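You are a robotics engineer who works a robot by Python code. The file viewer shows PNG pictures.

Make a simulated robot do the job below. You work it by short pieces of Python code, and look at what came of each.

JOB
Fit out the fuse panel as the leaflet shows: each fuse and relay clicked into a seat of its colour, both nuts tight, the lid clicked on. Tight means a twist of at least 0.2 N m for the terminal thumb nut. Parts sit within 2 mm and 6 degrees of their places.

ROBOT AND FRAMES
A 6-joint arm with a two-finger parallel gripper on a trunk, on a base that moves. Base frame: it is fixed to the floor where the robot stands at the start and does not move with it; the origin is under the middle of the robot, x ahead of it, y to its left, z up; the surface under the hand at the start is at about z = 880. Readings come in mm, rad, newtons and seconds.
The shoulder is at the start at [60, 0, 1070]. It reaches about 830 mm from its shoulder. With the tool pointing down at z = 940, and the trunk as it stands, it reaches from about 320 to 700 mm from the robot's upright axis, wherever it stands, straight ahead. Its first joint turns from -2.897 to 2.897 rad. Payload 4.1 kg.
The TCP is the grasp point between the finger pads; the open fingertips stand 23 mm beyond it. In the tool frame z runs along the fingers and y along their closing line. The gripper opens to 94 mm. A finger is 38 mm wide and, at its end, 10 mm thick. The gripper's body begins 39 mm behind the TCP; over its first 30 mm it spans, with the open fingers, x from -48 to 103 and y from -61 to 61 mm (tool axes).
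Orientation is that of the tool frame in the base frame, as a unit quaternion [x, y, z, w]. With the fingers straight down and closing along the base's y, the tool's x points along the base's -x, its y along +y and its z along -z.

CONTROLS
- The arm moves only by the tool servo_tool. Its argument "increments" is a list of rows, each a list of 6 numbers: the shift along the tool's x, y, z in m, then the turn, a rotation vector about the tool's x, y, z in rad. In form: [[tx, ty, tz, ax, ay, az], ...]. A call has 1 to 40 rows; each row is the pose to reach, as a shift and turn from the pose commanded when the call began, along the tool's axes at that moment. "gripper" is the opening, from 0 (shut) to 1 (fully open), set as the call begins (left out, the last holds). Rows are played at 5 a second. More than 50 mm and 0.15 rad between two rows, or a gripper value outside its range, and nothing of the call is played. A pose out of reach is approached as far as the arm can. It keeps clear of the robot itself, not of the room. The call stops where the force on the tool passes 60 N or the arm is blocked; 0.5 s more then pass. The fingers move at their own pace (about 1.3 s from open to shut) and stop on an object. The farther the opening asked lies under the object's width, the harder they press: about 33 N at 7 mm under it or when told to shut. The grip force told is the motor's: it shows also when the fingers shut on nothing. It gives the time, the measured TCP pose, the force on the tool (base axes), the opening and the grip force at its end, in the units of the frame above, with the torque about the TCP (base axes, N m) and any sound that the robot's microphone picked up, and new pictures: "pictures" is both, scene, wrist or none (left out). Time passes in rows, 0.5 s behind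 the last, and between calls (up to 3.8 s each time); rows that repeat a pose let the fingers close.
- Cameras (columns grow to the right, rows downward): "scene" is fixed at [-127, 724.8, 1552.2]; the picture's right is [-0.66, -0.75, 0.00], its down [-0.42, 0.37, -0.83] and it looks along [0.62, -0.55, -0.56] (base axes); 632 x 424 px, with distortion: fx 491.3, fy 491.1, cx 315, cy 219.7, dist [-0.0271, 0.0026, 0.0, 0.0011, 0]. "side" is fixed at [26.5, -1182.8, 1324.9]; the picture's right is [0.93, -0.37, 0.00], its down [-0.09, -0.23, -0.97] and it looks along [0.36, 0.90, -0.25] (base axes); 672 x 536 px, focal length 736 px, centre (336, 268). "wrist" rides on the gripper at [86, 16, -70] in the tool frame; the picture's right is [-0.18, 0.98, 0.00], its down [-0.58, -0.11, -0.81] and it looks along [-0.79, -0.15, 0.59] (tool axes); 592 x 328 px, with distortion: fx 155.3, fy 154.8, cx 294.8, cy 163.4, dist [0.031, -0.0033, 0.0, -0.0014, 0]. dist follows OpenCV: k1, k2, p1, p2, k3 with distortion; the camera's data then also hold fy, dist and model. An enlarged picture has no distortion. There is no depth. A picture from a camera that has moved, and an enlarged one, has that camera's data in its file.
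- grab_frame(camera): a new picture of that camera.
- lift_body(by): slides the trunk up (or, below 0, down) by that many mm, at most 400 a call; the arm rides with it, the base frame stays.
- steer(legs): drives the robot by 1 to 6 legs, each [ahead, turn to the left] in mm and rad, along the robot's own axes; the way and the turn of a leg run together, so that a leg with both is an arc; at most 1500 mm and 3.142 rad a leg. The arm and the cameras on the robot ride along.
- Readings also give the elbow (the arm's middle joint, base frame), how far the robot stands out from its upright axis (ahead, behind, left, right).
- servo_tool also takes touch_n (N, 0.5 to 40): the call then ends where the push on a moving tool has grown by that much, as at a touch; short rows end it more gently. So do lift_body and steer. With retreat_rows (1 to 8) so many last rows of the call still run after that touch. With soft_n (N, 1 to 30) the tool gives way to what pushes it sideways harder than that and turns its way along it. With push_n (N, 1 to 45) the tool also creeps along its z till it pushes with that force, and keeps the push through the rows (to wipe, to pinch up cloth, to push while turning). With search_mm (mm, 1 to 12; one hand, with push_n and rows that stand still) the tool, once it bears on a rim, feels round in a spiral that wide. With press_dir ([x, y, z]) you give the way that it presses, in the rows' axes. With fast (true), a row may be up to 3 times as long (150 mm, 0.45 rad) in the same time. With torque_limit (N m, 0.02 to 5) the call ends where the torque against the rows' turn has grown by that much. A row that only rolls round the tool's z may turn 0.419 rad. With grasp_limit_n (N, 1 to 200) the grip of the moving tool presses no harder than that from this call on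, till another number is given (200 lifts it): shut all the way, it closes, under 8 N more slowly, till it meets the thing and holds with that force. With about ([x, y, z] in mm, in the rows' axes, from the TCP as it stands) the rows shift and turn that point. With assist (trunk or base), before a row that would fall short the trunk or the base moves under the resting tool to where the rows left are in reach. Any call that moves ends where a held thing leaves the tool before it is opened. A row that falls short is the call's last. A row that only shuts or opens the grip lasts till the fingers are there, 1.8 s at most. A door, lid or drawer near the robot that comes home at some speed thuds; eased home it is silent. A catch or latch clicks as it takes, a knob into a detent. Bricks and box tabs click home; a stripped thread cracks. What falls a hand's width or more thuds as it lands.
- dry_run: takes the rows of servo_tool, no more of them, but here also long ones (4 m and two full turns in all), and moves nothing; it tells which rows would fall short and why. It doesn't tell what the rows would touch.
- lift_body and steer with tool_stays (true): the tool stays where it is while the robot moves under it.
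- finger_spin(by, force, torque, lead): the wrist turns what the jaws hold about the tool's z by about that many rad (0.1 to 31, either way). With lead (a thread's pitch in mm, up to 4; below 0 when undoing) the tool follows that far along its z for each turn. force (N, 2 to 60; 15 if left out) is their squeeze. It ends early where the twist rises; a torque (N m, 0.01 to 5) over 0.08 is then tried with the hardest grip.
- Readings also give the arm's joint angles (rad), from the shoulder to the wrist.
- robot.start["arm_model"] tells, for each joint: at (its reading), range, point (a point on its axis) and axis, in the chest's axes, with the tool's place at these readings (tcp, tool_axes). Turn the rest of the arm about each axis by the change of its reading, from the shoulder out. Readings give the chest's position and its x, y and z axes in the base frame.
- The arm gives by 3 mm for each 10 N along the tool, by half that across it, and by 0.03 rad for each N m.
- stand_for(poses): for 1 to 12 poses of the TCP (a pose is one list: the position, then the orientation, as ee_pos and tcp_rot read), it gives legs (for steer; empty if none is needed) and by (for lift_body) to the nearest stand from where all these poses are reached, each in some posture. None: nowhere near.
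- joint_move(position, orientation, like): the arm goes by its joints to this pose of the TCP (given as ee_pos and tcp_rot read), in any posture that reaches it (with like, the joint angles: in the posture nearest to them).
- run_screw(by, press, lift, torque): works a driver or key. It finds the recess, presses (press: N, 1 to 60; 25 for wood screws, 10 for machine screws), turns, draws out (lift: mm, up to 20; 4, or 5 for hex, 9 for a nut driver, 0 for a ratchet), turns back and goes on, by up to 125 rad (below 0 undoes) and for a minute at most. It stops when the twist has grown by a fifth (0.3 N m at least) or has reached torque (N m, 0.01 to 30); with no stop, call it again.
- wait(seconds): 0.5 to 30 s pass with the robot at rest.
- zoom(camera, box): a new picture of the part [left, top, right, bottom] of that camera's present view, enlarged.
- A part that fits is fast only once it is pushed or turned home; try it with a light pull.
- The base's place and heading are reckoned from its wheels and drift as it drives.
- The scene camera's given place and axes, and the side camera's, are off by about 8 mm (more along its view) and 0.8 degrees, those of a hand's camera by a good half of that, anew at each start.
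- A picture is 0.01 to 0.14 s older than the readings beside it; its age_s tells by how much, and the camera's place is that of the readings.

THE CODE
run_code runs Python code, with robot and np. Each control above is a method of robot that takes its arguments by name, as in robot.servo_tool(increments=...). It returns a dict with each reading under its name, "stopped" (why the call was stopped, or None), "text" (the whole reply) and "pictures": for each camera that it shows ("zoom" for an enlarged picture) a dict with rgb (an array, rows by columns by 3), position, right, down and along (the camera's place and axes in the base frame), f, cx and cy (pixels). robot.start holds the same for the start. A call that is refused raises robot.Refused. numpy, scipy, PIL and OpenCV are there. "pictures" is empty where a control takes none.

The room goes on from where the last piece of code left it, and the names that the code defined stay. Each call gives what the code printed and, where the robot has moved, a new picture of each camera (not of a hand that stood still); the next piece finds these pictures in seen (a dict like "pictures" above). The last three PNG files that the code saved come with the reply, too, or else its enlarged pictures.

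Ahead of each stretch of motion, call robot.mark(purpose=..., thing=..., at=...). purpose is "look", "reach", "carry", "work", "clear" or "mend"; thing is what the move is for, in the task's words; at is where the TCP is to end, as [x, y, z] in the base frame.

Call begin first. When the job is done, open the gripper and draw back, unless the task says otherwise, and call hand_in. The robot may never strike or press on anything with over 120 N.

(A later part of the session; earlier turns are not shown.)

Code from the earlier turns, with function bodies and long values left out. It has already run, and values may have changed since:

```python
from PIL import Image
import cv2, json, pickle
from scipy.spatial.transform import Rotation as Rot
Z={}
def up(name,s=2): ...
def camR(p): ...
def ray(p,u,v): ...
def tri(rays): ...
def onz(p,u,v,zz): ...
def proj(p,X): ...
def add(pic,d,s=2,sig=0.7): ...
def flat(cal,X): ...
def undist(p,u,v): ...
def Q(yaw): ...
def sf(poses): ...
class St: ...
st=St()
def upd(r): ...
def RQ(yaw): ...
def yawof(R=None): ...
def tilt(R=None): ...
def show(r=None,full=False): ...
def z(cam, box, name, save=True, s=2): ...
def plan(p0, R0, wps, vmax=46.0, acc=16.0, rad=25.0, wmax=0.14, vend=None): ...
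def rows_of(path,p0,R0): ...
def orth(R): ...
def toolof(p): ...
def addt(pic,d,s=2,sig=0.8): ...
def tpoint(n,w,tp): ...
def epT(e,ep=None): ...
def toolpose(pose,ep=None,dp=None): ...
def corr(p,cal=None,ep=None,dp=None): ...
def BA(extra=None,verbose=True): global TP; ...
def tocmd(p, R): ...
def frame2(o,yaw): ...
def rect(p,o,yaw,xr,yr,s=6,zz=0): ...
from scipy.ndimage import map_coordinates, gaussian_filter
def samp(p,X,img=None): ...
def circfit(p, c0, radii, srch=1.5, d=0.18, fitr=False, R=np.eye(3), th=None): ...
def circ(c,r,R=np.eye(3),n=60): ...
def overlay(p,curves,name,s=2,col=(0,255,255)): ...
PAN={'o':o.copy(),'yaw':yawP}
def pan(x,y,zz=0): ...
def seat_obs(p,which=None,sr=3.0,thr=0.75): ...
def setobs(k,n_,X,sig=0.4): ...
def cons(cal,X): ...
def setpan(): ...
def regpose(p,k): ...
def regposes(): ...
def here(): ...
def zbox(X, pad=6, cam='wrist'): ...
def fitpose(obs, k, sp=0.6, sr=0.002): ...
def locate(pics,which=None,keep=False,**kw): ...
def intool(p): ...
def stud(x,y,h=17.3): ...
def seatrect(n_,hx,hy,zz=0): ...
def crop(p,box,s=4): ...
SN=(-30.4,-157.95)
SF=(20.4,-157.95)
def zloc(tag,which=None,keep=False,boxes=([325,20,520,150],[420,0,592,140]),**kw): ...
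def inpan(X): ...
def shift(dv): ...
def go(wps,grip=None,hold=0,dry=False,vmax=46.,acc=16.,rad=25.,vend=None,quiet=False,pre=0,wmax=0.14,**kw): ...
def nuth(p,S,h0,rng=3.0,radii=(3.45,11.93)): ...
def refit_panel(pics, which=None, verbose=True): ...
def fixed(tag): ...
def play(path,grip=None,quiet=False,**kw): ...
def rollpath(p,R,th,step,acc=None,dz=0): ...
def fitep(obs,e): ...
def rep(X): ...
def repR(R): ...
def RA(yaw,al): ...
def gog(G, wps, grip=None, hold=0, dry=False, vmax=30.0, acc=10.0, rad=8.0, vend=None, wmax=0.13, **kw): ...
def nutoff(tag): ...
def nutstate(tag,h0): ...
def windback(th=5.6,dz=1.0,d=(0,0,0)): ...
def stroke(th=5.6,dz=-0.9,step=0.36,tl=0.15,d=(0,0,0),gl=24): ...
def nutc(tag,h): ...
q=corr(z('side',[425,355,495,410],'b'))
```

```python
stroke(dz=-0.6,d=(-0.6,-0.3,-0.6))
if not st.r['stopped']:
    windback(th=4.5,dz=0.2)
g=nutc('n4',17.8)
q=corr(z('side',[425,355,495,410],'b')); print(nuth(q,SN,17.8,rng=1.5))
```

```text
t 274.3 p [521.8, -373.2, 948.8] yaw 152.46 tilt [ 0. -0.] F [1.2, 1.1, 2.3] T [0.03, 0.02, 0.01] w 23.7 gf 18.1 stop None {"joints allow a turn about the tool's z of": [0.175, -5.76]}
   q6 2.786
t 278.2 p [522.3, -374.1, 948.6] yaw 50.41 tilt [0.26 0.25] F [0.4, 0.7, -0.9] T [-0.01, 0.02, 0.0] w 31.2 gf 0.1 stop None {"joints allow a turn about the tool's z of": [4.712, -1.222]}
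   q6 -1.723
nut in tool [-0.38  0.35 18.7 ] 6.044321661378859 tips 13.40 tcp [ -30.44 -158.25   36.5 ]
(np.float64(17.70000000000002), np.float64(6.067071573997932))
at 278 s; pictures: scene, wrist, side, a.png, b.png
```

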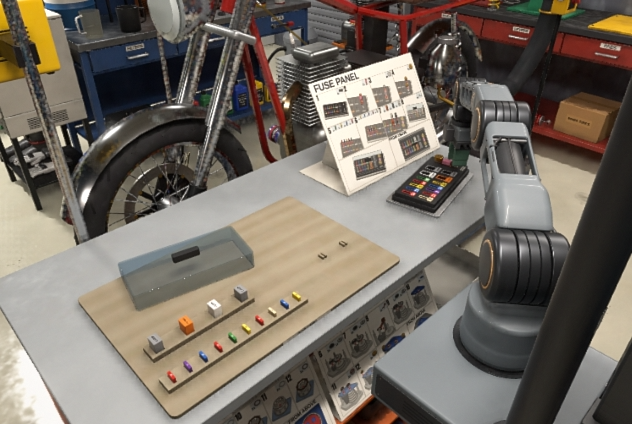

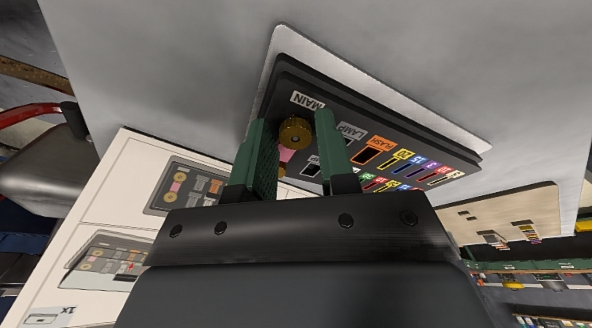

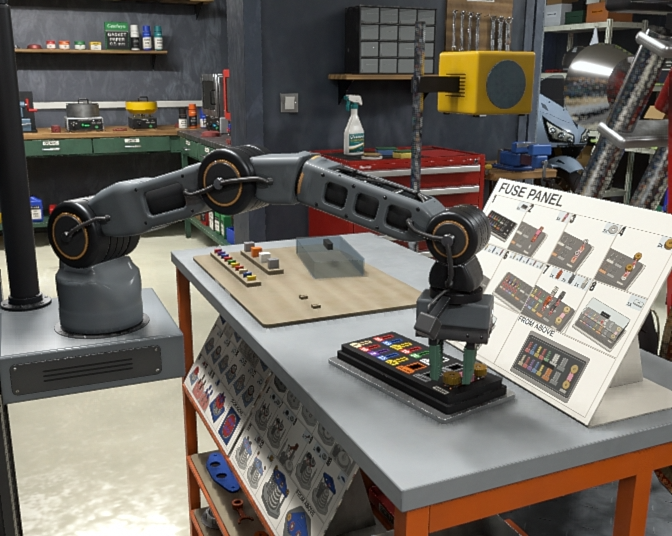

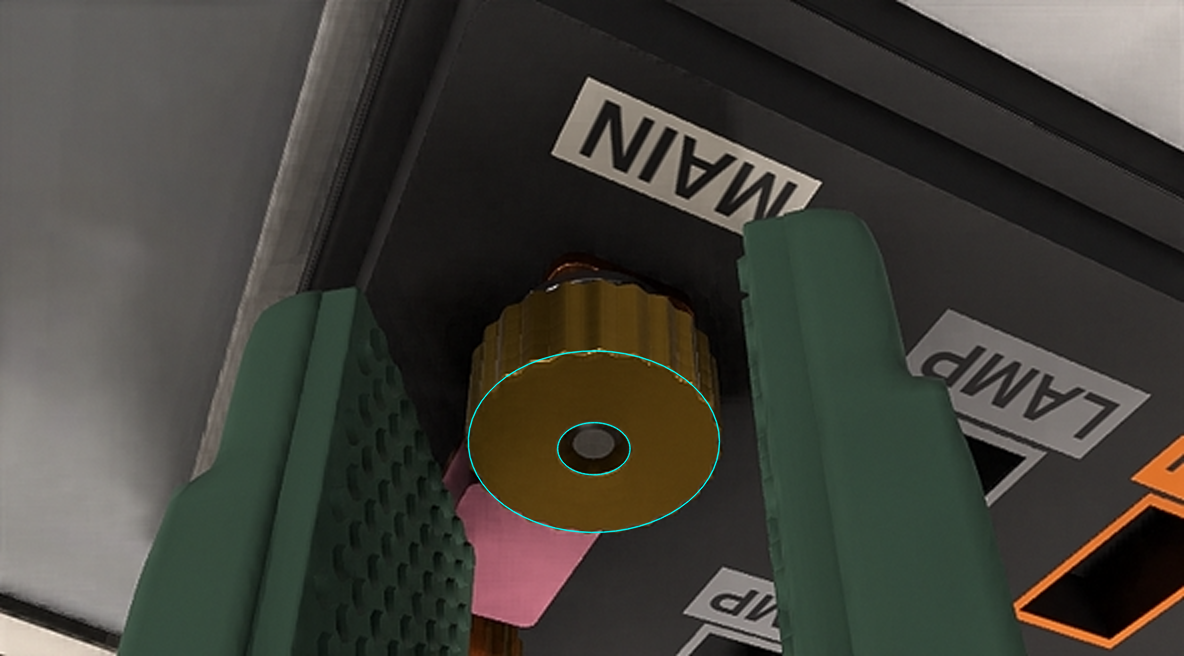

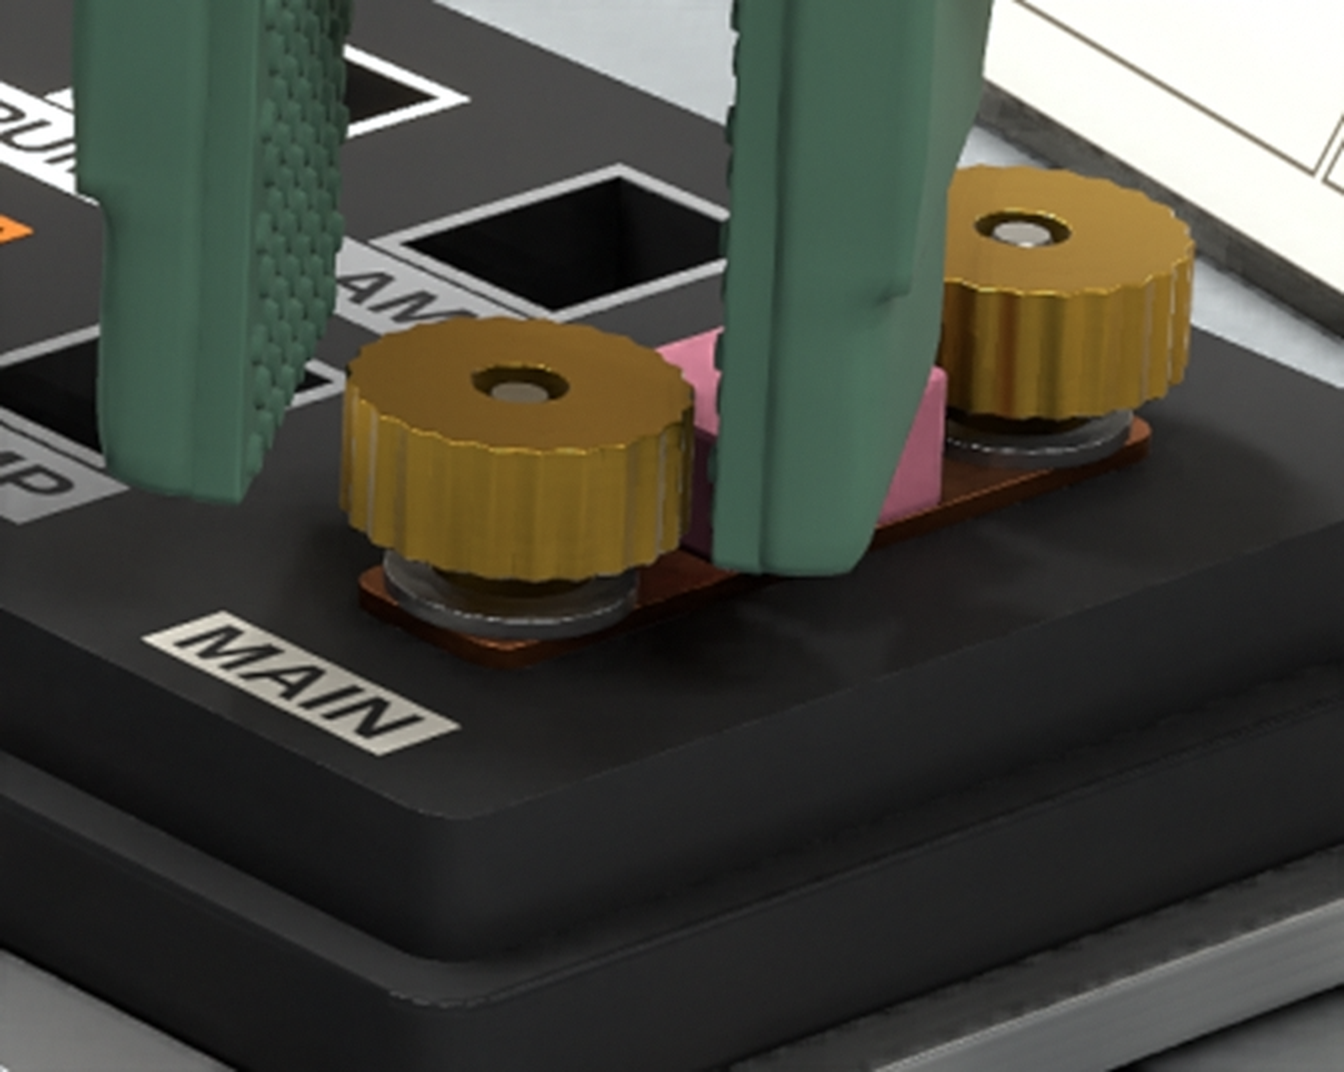

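```python
steps=[0.1,0.2,0.25,0.25,0.25,0.2,0.15]+[0.1]*29
ang=np.cumsum(steps)
path=[(st.cp,st.cR)]*2+[(st.cp,st.cR*Rot.from_rotvec([0,0,a])) for a in ang]
play(path,grip=0,grasp_limit_n=32,torque_limit=0.14)
print(st.r['text'])
```

```text
t 284.2 p [522.0, -372.5, 948.8] yaw -108.80 tilt [0.19 0.13] F [-1.2, 0.5, -1.1] T [0.06, 0.05, -0.02] w 23.8 gf 33.1 stop stopped in row 24: the torque grew by the amount asked; the commanded pose is now the measured one {"joints allow a turn about the tool's z of": [1.92, -4.014], 'stopped in row 24': 'the torque grew by the amount asked; the commanded pose is now the measured one'}
   q6 1.061
time_s: 284.2
ee_pos: [522.0, -372.5, 948.8]
tcp_rot: [0.813, 0.582, 0.002, 0.0]
wrist_force: [-1.2, 0.5, -1.1]
torque: [0.06, 0.05, -0.02]
grip_width: 23.8
gripper_force: 33.1
joint angles: [0.869, 1.11, 0.0, 0.719, 0.005, 1.311, 1.061]
elbow: [297.0, -126.4, 1175.5]
joints allow a turn about the tool's z of: [1.92, -4.014]
trunk travel left (down, up): [-500.0, 90.0]
robot x, y, heading: [42.4, 95.7, 0.031]
stands out: [538.0, 259.0, 276.0, 535.0]
chest position: [41.0, 93.9, 1069.1]
chest axes: [[0.9995, 0.031, 0.0], [-0.031, 0.9995, 0.0], [0.0, 0.0, 1.0]]
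stopped in row 24: the torque grew by the amount asked; the commanded pose is now the measured one
at 284 s; pictures: scene, wrist, side
```

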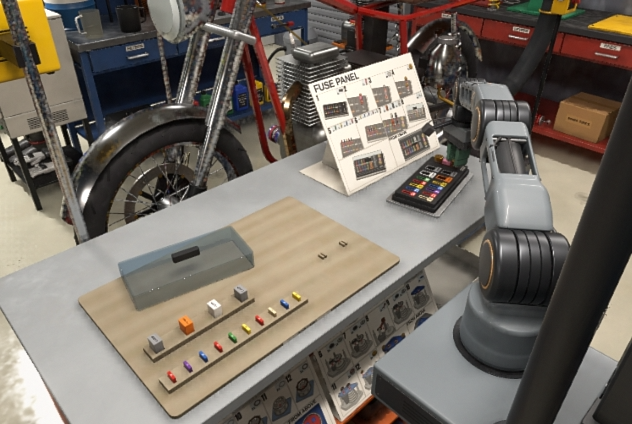

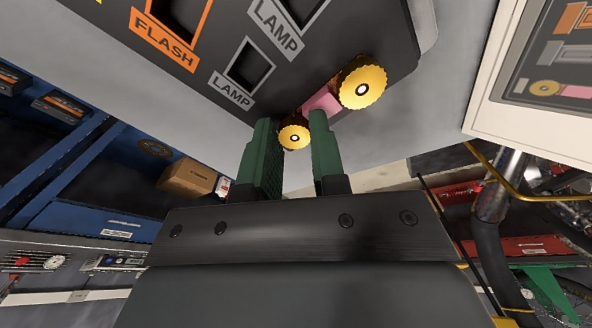

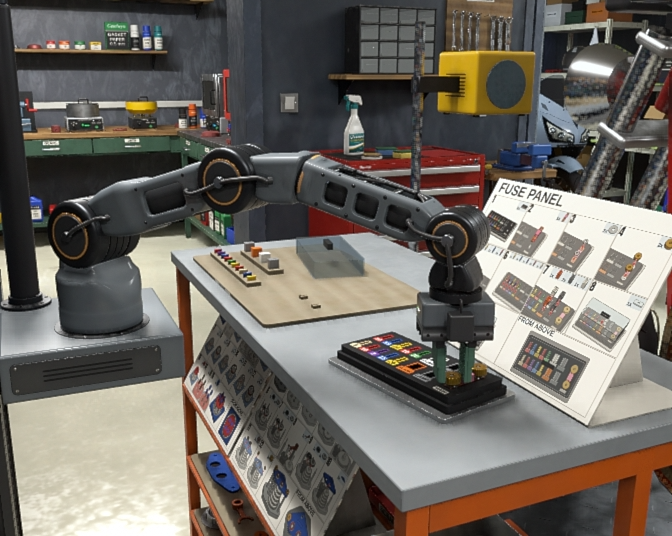

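```python
play([(st.cp,st.cR*Rot.from_rotvec([0,0,a])) for a in (0.035,0.07,0.105,0.13,0.13)])
if st.r['torque'][2]<0.27:
    a=min(0.15,0.31-st.r['torque'][2])
    play([(st.cp,st.cR*Rot.from_rotvec([0,0,a*k])) for k in (0.3,0.65,1,1)])
q=corr(z('side',[425,355,495,410],'b')); print(nuth(q,SN,17.8,rng=1.5),nuth(q,SF,17.8,rng=1.5))
```

```text
t 285.4 p [522.0, -372.5, 948.8] yaw -116.09 tilt [0.35 0.08] F [-0.2, 1.8, 0.3] T [0.04, 0.02, 0.18] w 23.8 gf 32.6 stop None {"joints allow a turn about the tool's z of": [1.745, -4.189]}
   q6 1.185
t 286.7 p [522.0, -372.5, 948.8] yaw -123.44 tilt [0.2  0.11] F [-1.3, 1.5, 0.9] T [-0.09, -0.09, 0.17] w 23.8 gf 33.1 stop None {"joints allow a turn about the tool's z of": [1.571, -4.189]}
   q6 1.314
(np.float64(17.200000000000014), np.float64(6.1588380163709)) (np.float64(17.250000000000014), np.float64(6.4012235480135145))
at 287 s; pictures: scene, wrist, side, b.png
```

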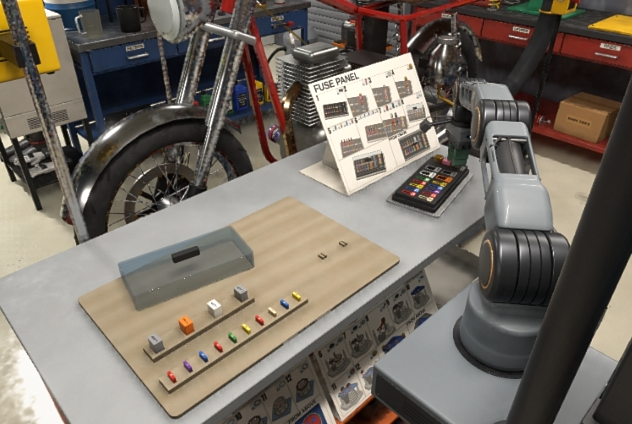

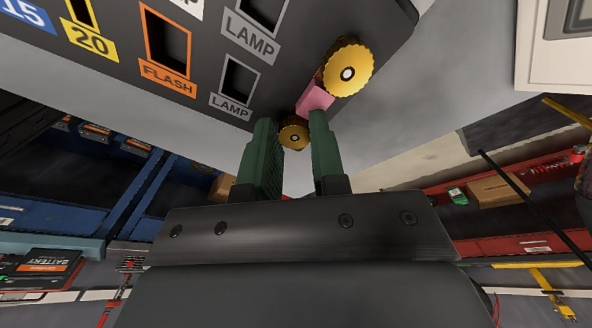

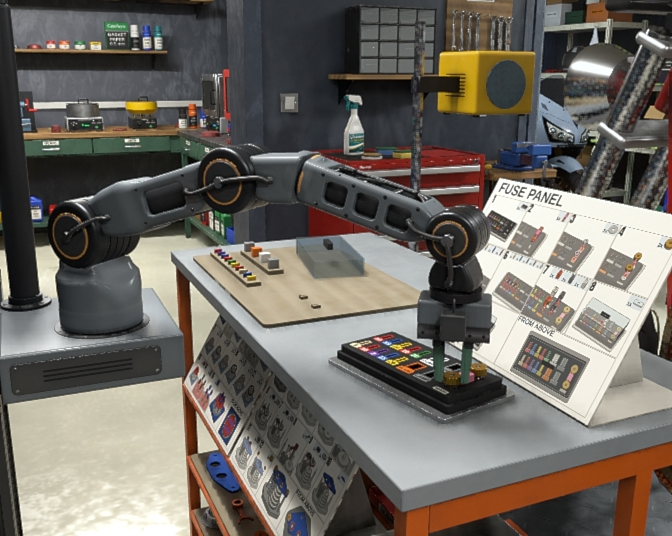

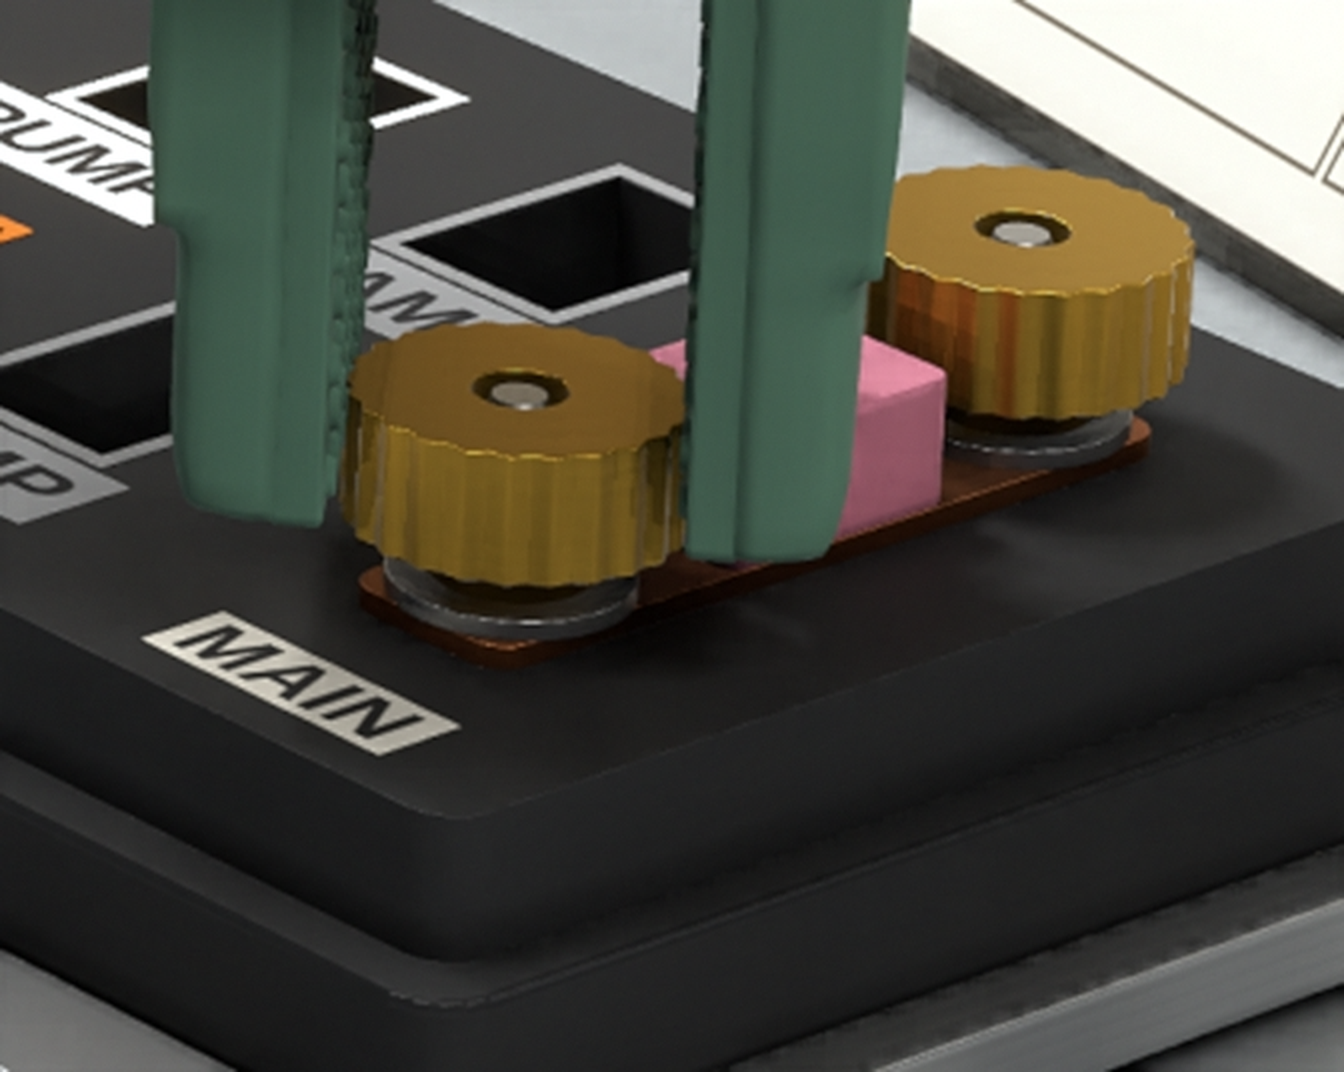

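```python
def knurl(p,c,R=np.eye(3)):
    th=np.linspace(0,2*np.pi,720,endpoint=False); e=np.stack([np.cos(th),np.sin(th),0*th],-1)@R.T
    img=gaussian_filter(p['rgb'].astype(float),(0.5,0.5,0))
    v=samp(p,c+e*11.9,img).sum(-1); f=np.fft.rfft(v-v.mean()); k=15+np.argmax(np.abs(f[15:40]))
    return k,np.degrees(-np.angle(f[24])/24).round(2),np.abs(f[24]).round(0)
def kn(tag):
    p=intool(z('wrist',[265,110,325,160],tag,save=False)); hp,hR=here()
    g,rr,s=circfit(p,[0,0,inpan(hp)[2]-17.3],(3.45,11.93),srch=2); print('in tool',g.round(2),knurl(p,g)); up(tag)
kn('k1')
play([(st.cp,st.cR*Rot.from_rotvec([0,0,a])) for a in (0.03,0.06,0.09,0.11)])
kn('k2')
```

```text
in tool [ 0.14 -0.03 19.36] (np.int64(21), np.float64(-0.3), np.float64(5785.0))
t 287.8 p [522.1, -372.3, 948.9] yaw -129.69 tilt [0.06 0.15] F [-2.0, 0.7, -0.1] T [-0.01, -0.03, 0.25] w 23.7 gf 32.8 stop None {"joints allow a turn about the tool's z of": [1.571, -4.363]}
   q6 1.424
in tool [ 0.2   0.09 19.25] (np.int64(21), np.float64(5.63), np.float64(1560.0))
at 288 s; pictures: scene, wrist, side, k1.png, k2.png
```

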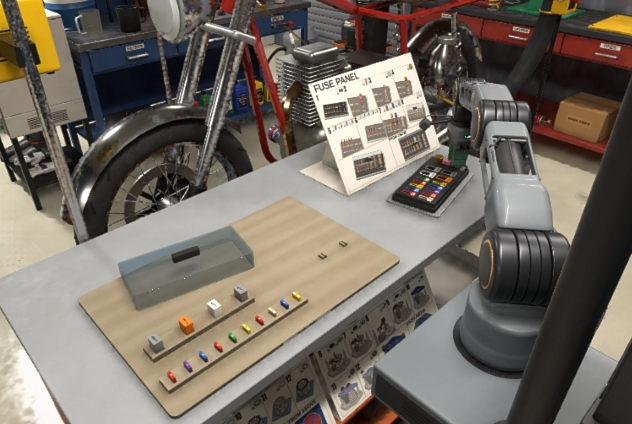

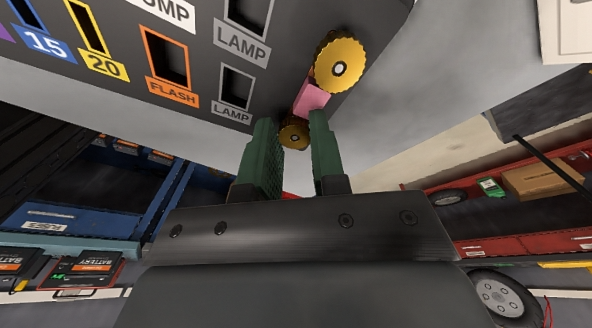

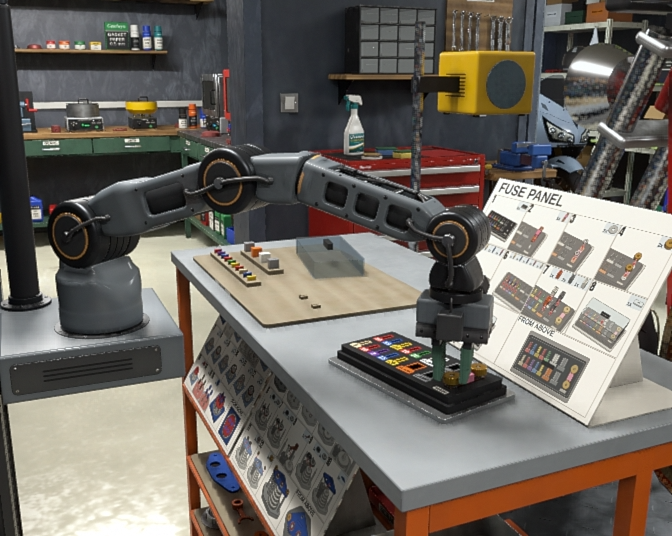

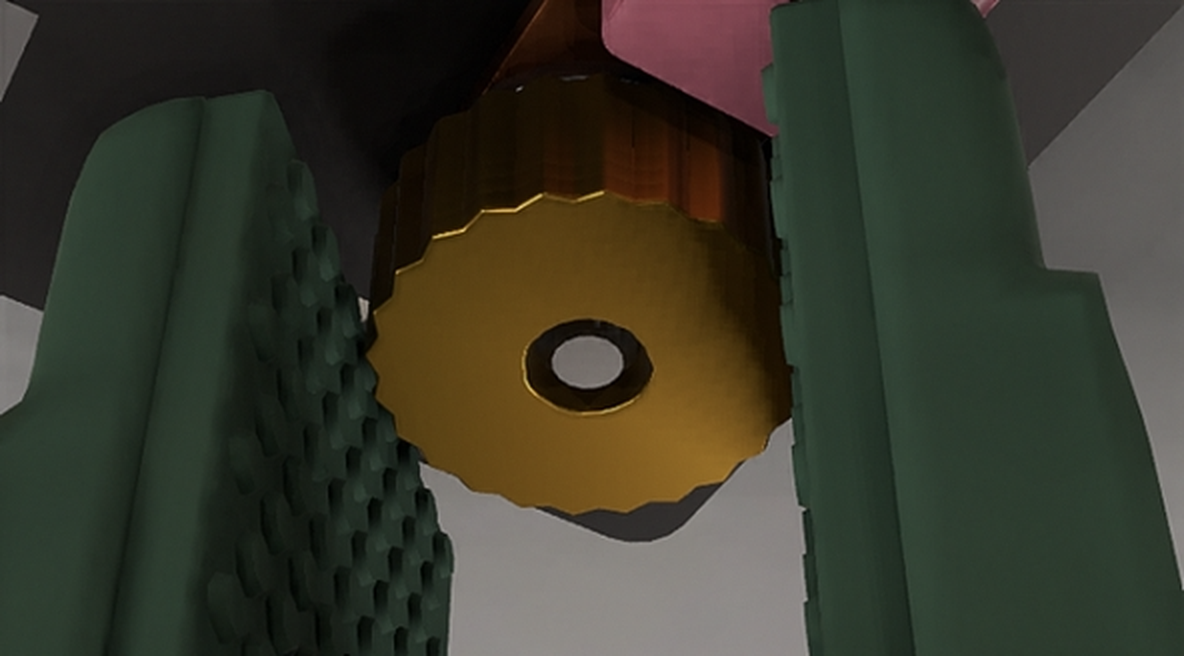

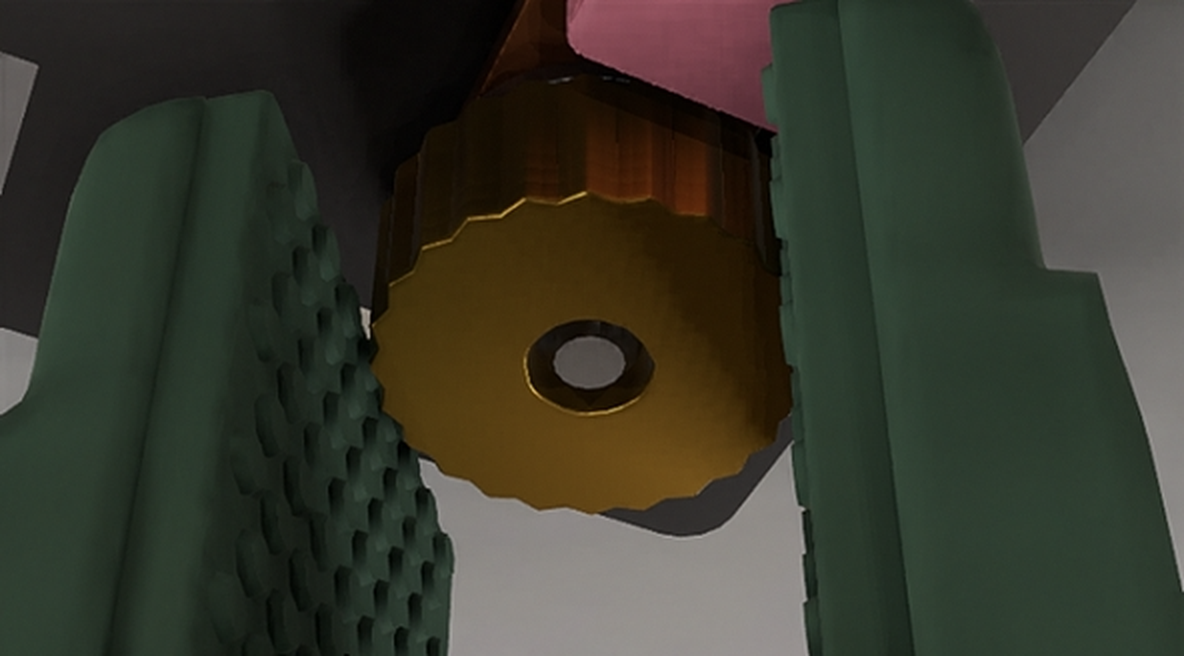

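```python
play([(st.cp,st.cR*Rot.from_rotvec([0,0,a])) for a in (0.03,0.07,0.11)])
z('wrist',[265,110,325,160],'k3')
print(st.r['text'])
```

```text
t 288.8 p [521.9, -372.6, 949.1] yaw -136.31 tilt [0.17 0.19] F [0.2, 0.2, 0.1] T [0.01, 0.01, 0.16] w 23.7 gf 33.0 stop None {"joints allow a turn about the tool's z of": [1.396, -4.538]}
   q6 1.539
time_s: 288.8
ee_pos: [521.9, -372.6, 949.1]
tcp_rot: [0.928, 0.372, 0.002, -0.001]
wrist_force: [0.2, 0.2, 0.1]
torque: [0.01, 0.01, 0.16]
grip_width: 23.7
gripper_force: 33.0
joint angles: [0.869, 1.11, 0.0, 0.716, 0.003, 1.314, 1.539]
elbow: [299.0, -129.5, 1175.9]
joints allow a turn about the tool's z of: [1.396, -4.538]
trunk travel left (down, up): [-500.0, 90.0]
robot x, y, heading: [42.4, 95.7, 0.031]
stands out: [572.0, 259.0, 276.0, 536.0]
chest position: [41.1, 93.8, 1069.0]
chest axes: [[0.9995, 0.0311, 0.0], [-0.0311, 0.9995, 0.0001], [0.0, -0.0001, 1.0]]
at 289 s; pictures: scene, wrist, side, k3.png
```

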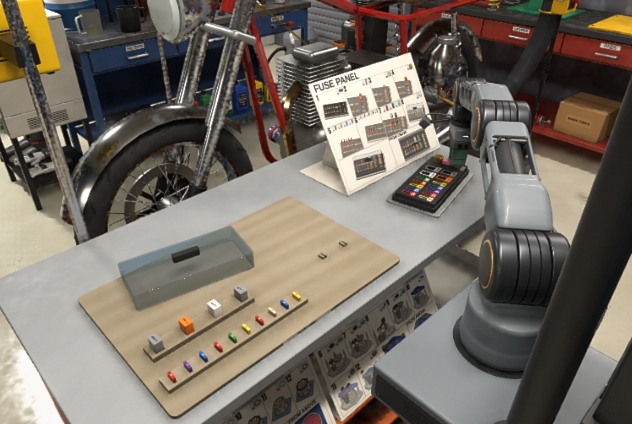

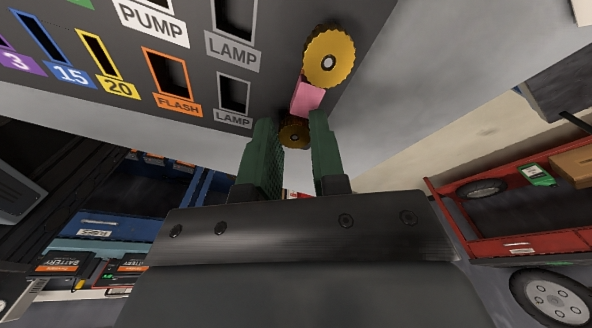

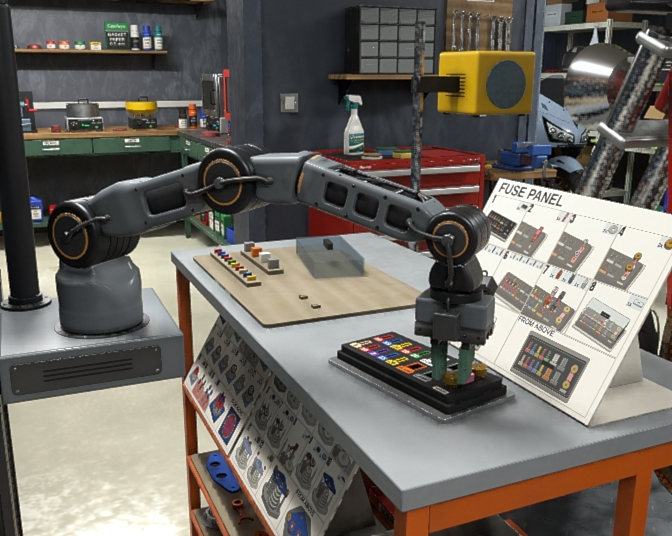

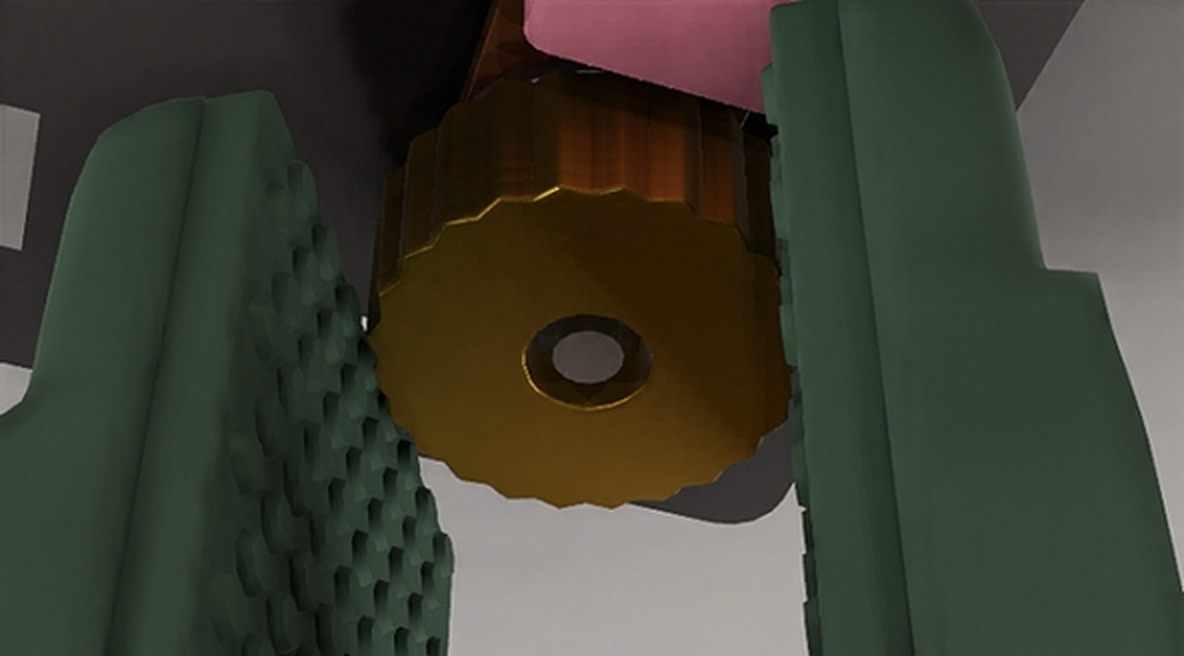

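```python
p=corr(z('wrist',[255,20,395,160],'k4',save=False))
im=rect(p,pan(-5,-157.95,12),PAN['yaw'],(-45,45),(-25,25),12)
Image.fromarray(im).save('a.png')
hsv=cv2.cvtColor(im,cv2.COLOR_RGB2HSV)
print(im.shape)
q=corr(z('side',[425,355,495,410],'s5',save=False))
def box3(cx,cy,hx,hy,z0,z1): return [seatrect((cx,cy),hx,hy,z0),seatrect((cx,cy),hx,hy,z1)]
overlay(q,box3(-5,-157.95,9,7.5,2,12),'b')
overlay(p,box3(-5,-157.95,9,7.5,2,12),'c')
```

```text
(1080, 600, 3)
at 289 s; pictures: a.png, b.png, c.png
```

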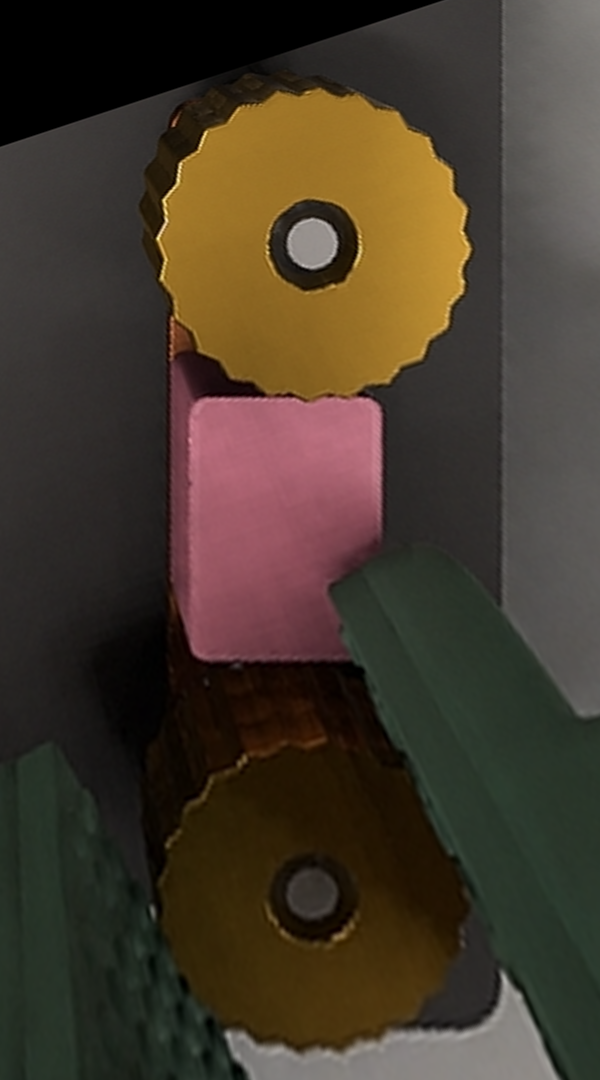

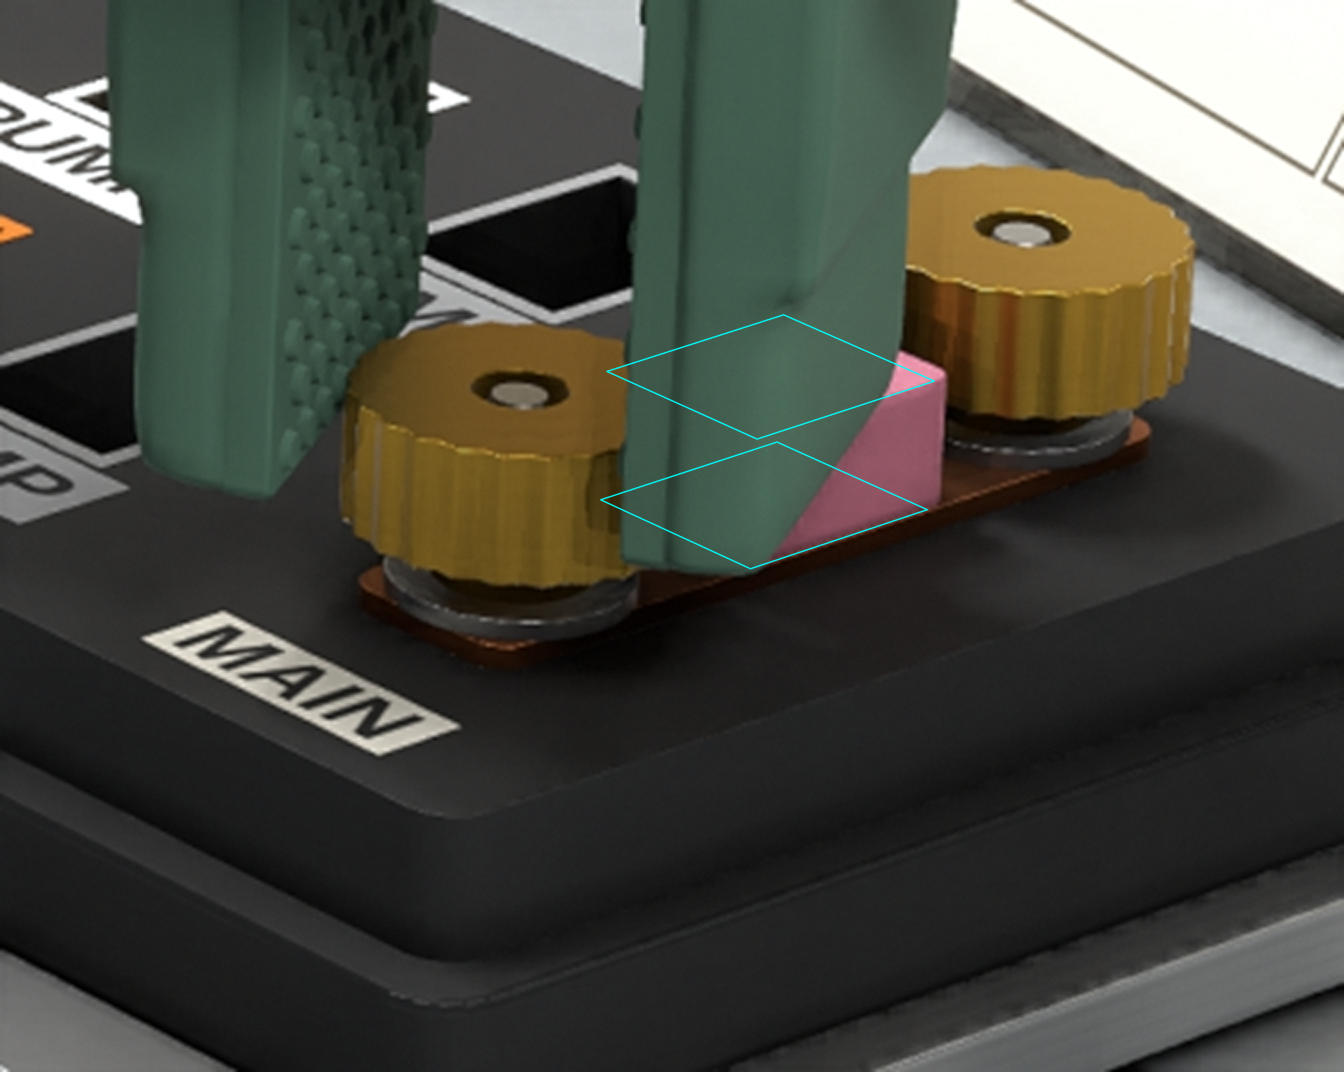

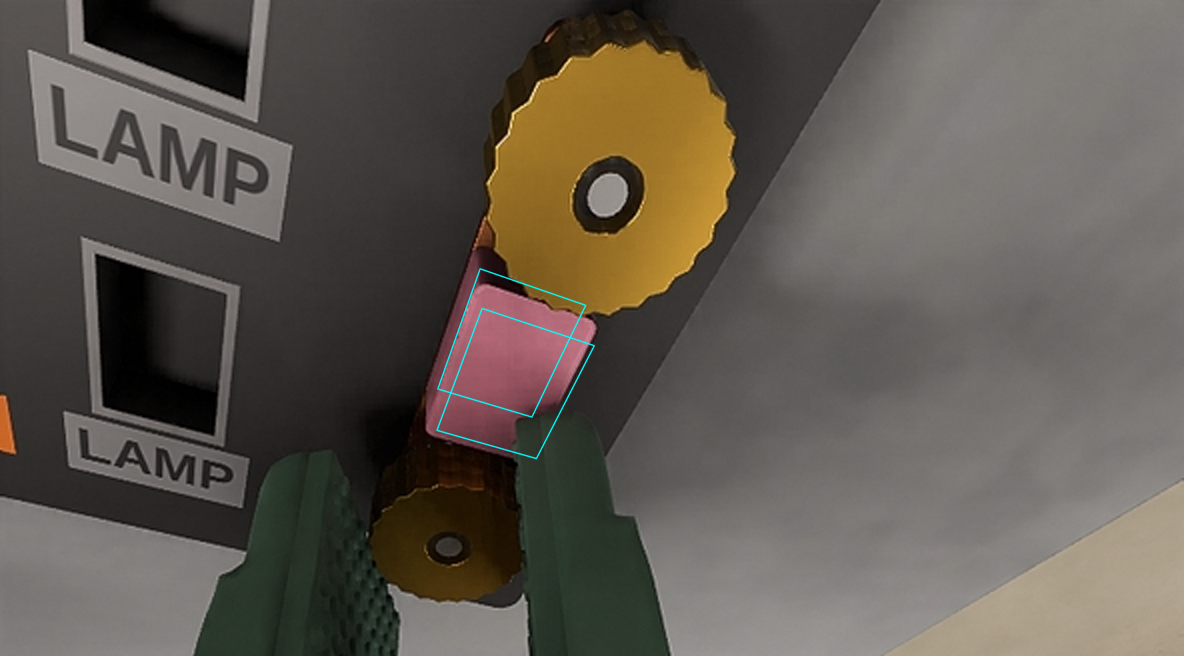

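```python
robot.mark(purpose='work',thing='second thumb nut',at=[float(v) for v in st.p+[0,0,-5]])
d=np.radians(yawof()-(PAN['yaw']-180+8.0)); print(d)
c0,R0=st.cp.copy(),st.cR
Rr=lambda a:R0*Rot.from_rotvec([0,0,a])
play([(c0,R0),(c0,Rr(d*.2)),(c0,Rr(d*.55)),(c0,Rr(d*.88)),(c0+[0,0,-1],Rr(d)),(c0+[0,0,-3.5],Rr(d)),(c0+[0,0,-5],Rr(d))],grip=31)
g=nutc('n5',17.3)
z('side',[425,355,495,410],'b')
```

```text
0.37203311679047935
t 291.0 p [521.8, -374.3, 943.7] yaw -157.63 tilt [0.2  0.16] F [0.3, -0.1, 0.4] T [-0.02, 0.0, -0.01] w 30.4 gf 0.1 stop None {"joints allow a turn about the tool's z of": [1.047, -4.887]}
   q6 1.913
nut in tool [ 0.41 -0.04 15.2 ] 4.657307829295881 tips 9.40 tcp [ -30.32 -158.06   32.5 ]
at 291 s; pictures: scene, wrist, side, a.png, b.png
```

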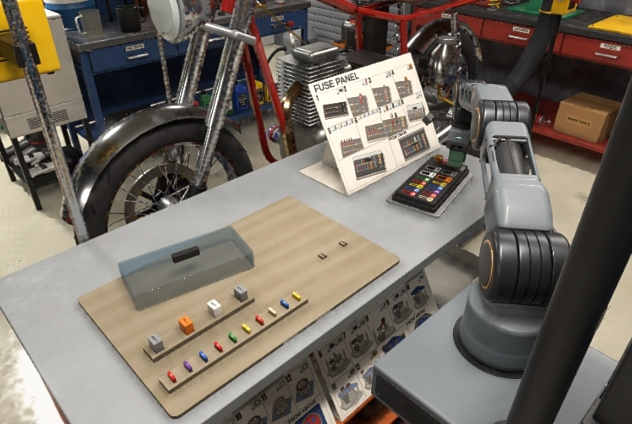

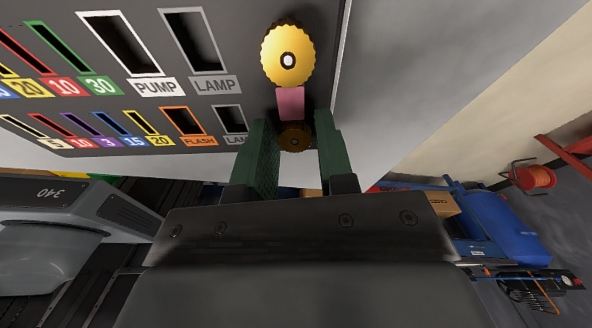

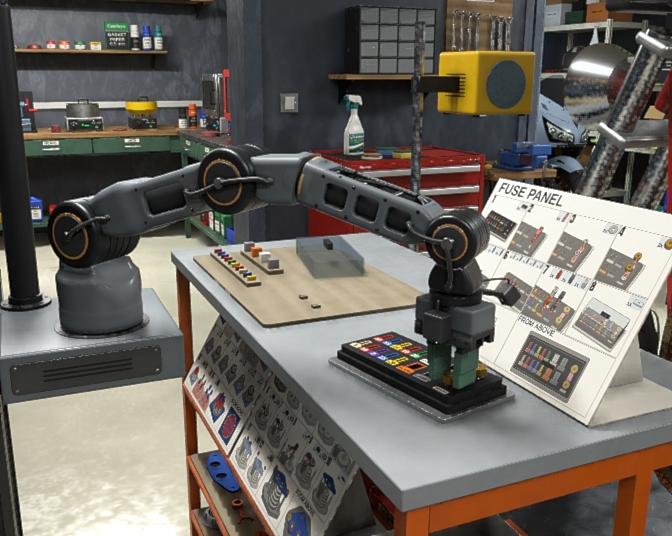

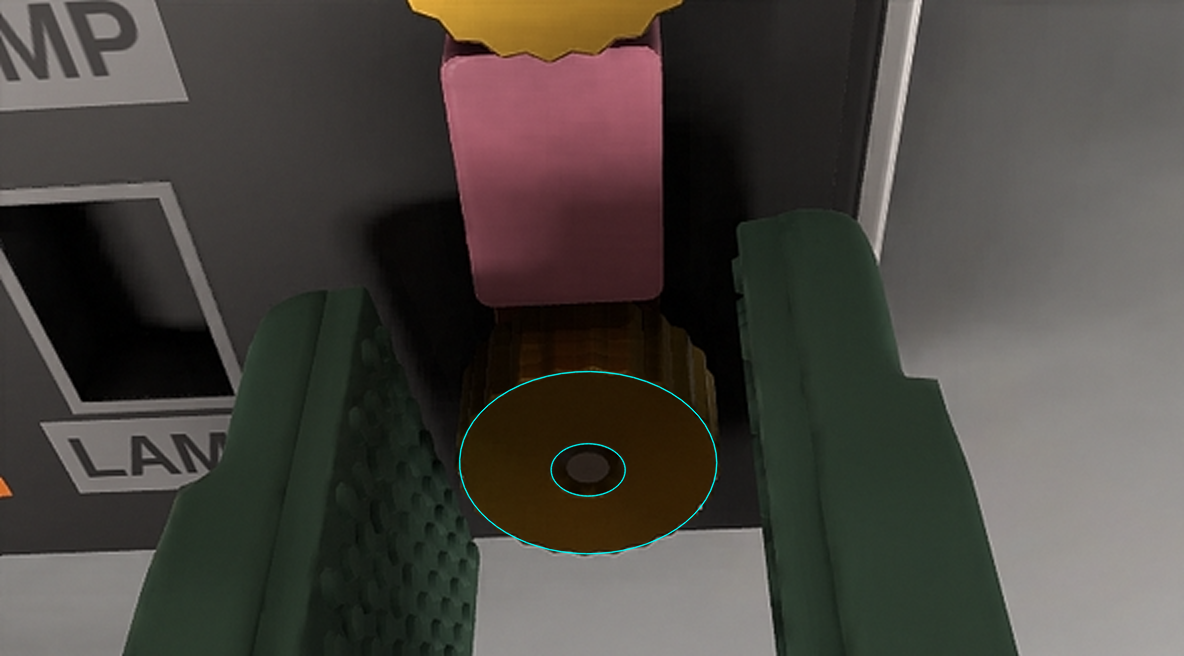

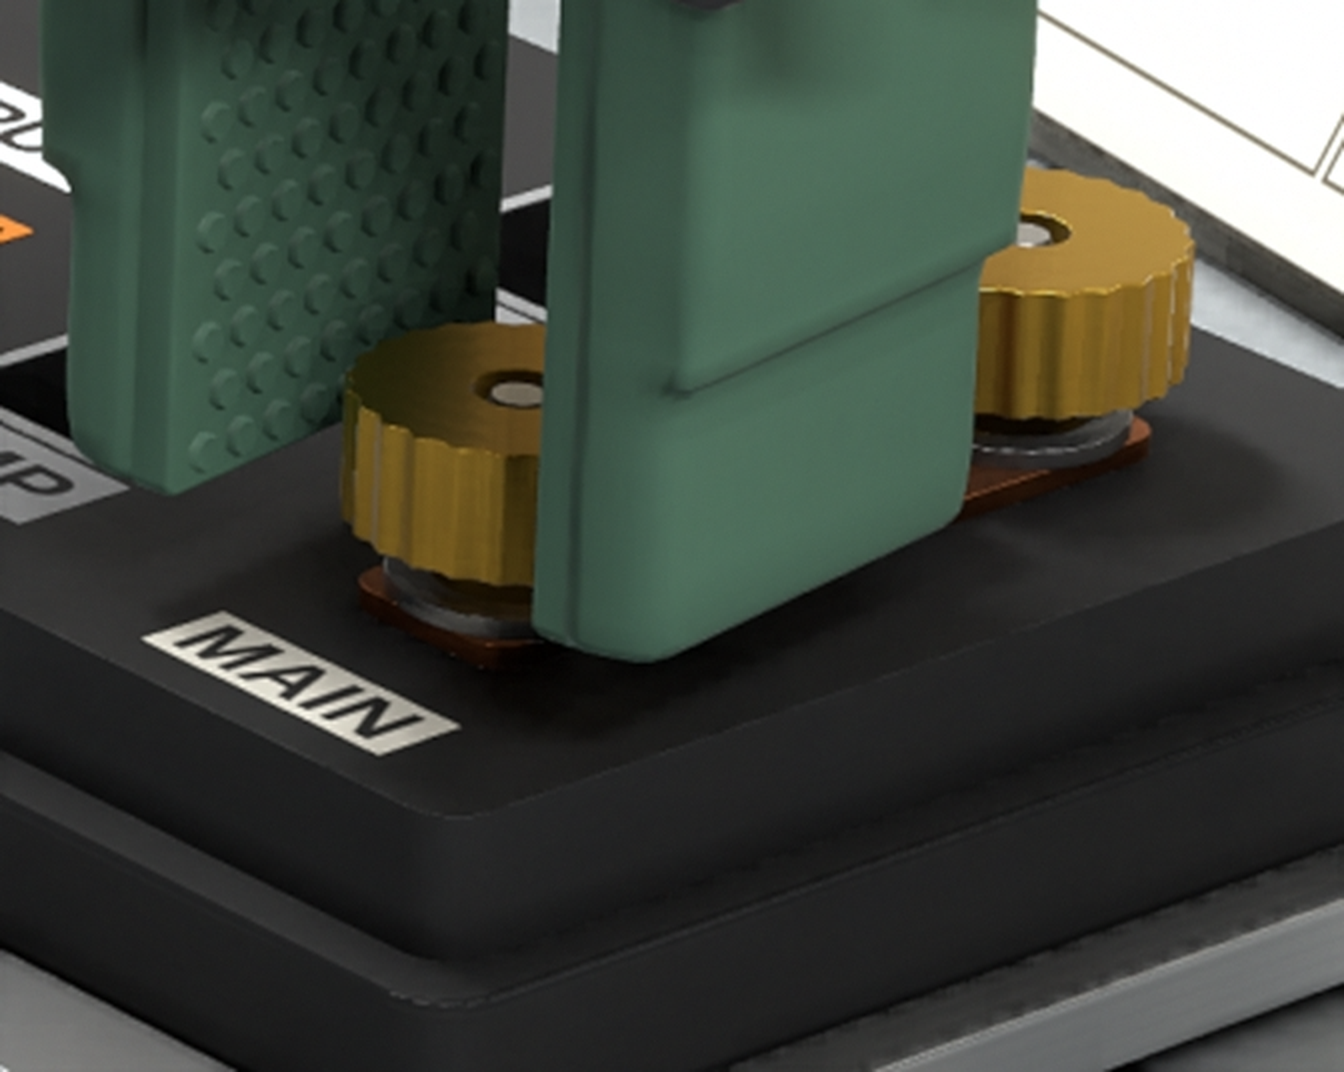

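```python
Z['kb']=Z['b']
path=[(st.cp,st.cR)]*3+[(st.cp,st.cR*Rot.from_rotvec([0,0,a])) for a in np.arange(1,9)*0.03]
play(path,grip=0,grasp_limit_n=200,torque_limit=0.28)
z('side',[425,355,495,410],'b'); z('wrist',[235,80,355,166],'a')
```

```text
t 294.5 p [522.2, -374.2, 943.7] yaw -167.37 tilt [0.22 0.14] F [-0.5, 0.4, 0.9] T [-0.08, -0.04, -0.13] w 23.4 gf 32.8 stop stopped in row 10: the torque grew by the amount asked; the commanded pose is now the measured one {"joints allow a turn about the tool's z of": [0.873, -5.061], 'stopped in row 10': 'the torque grew by the amount asked; the commanded pose is now the measured one'}
   q6 2.08
at 295 s; pictures: scene, wrist, side, b.png, a.png
```

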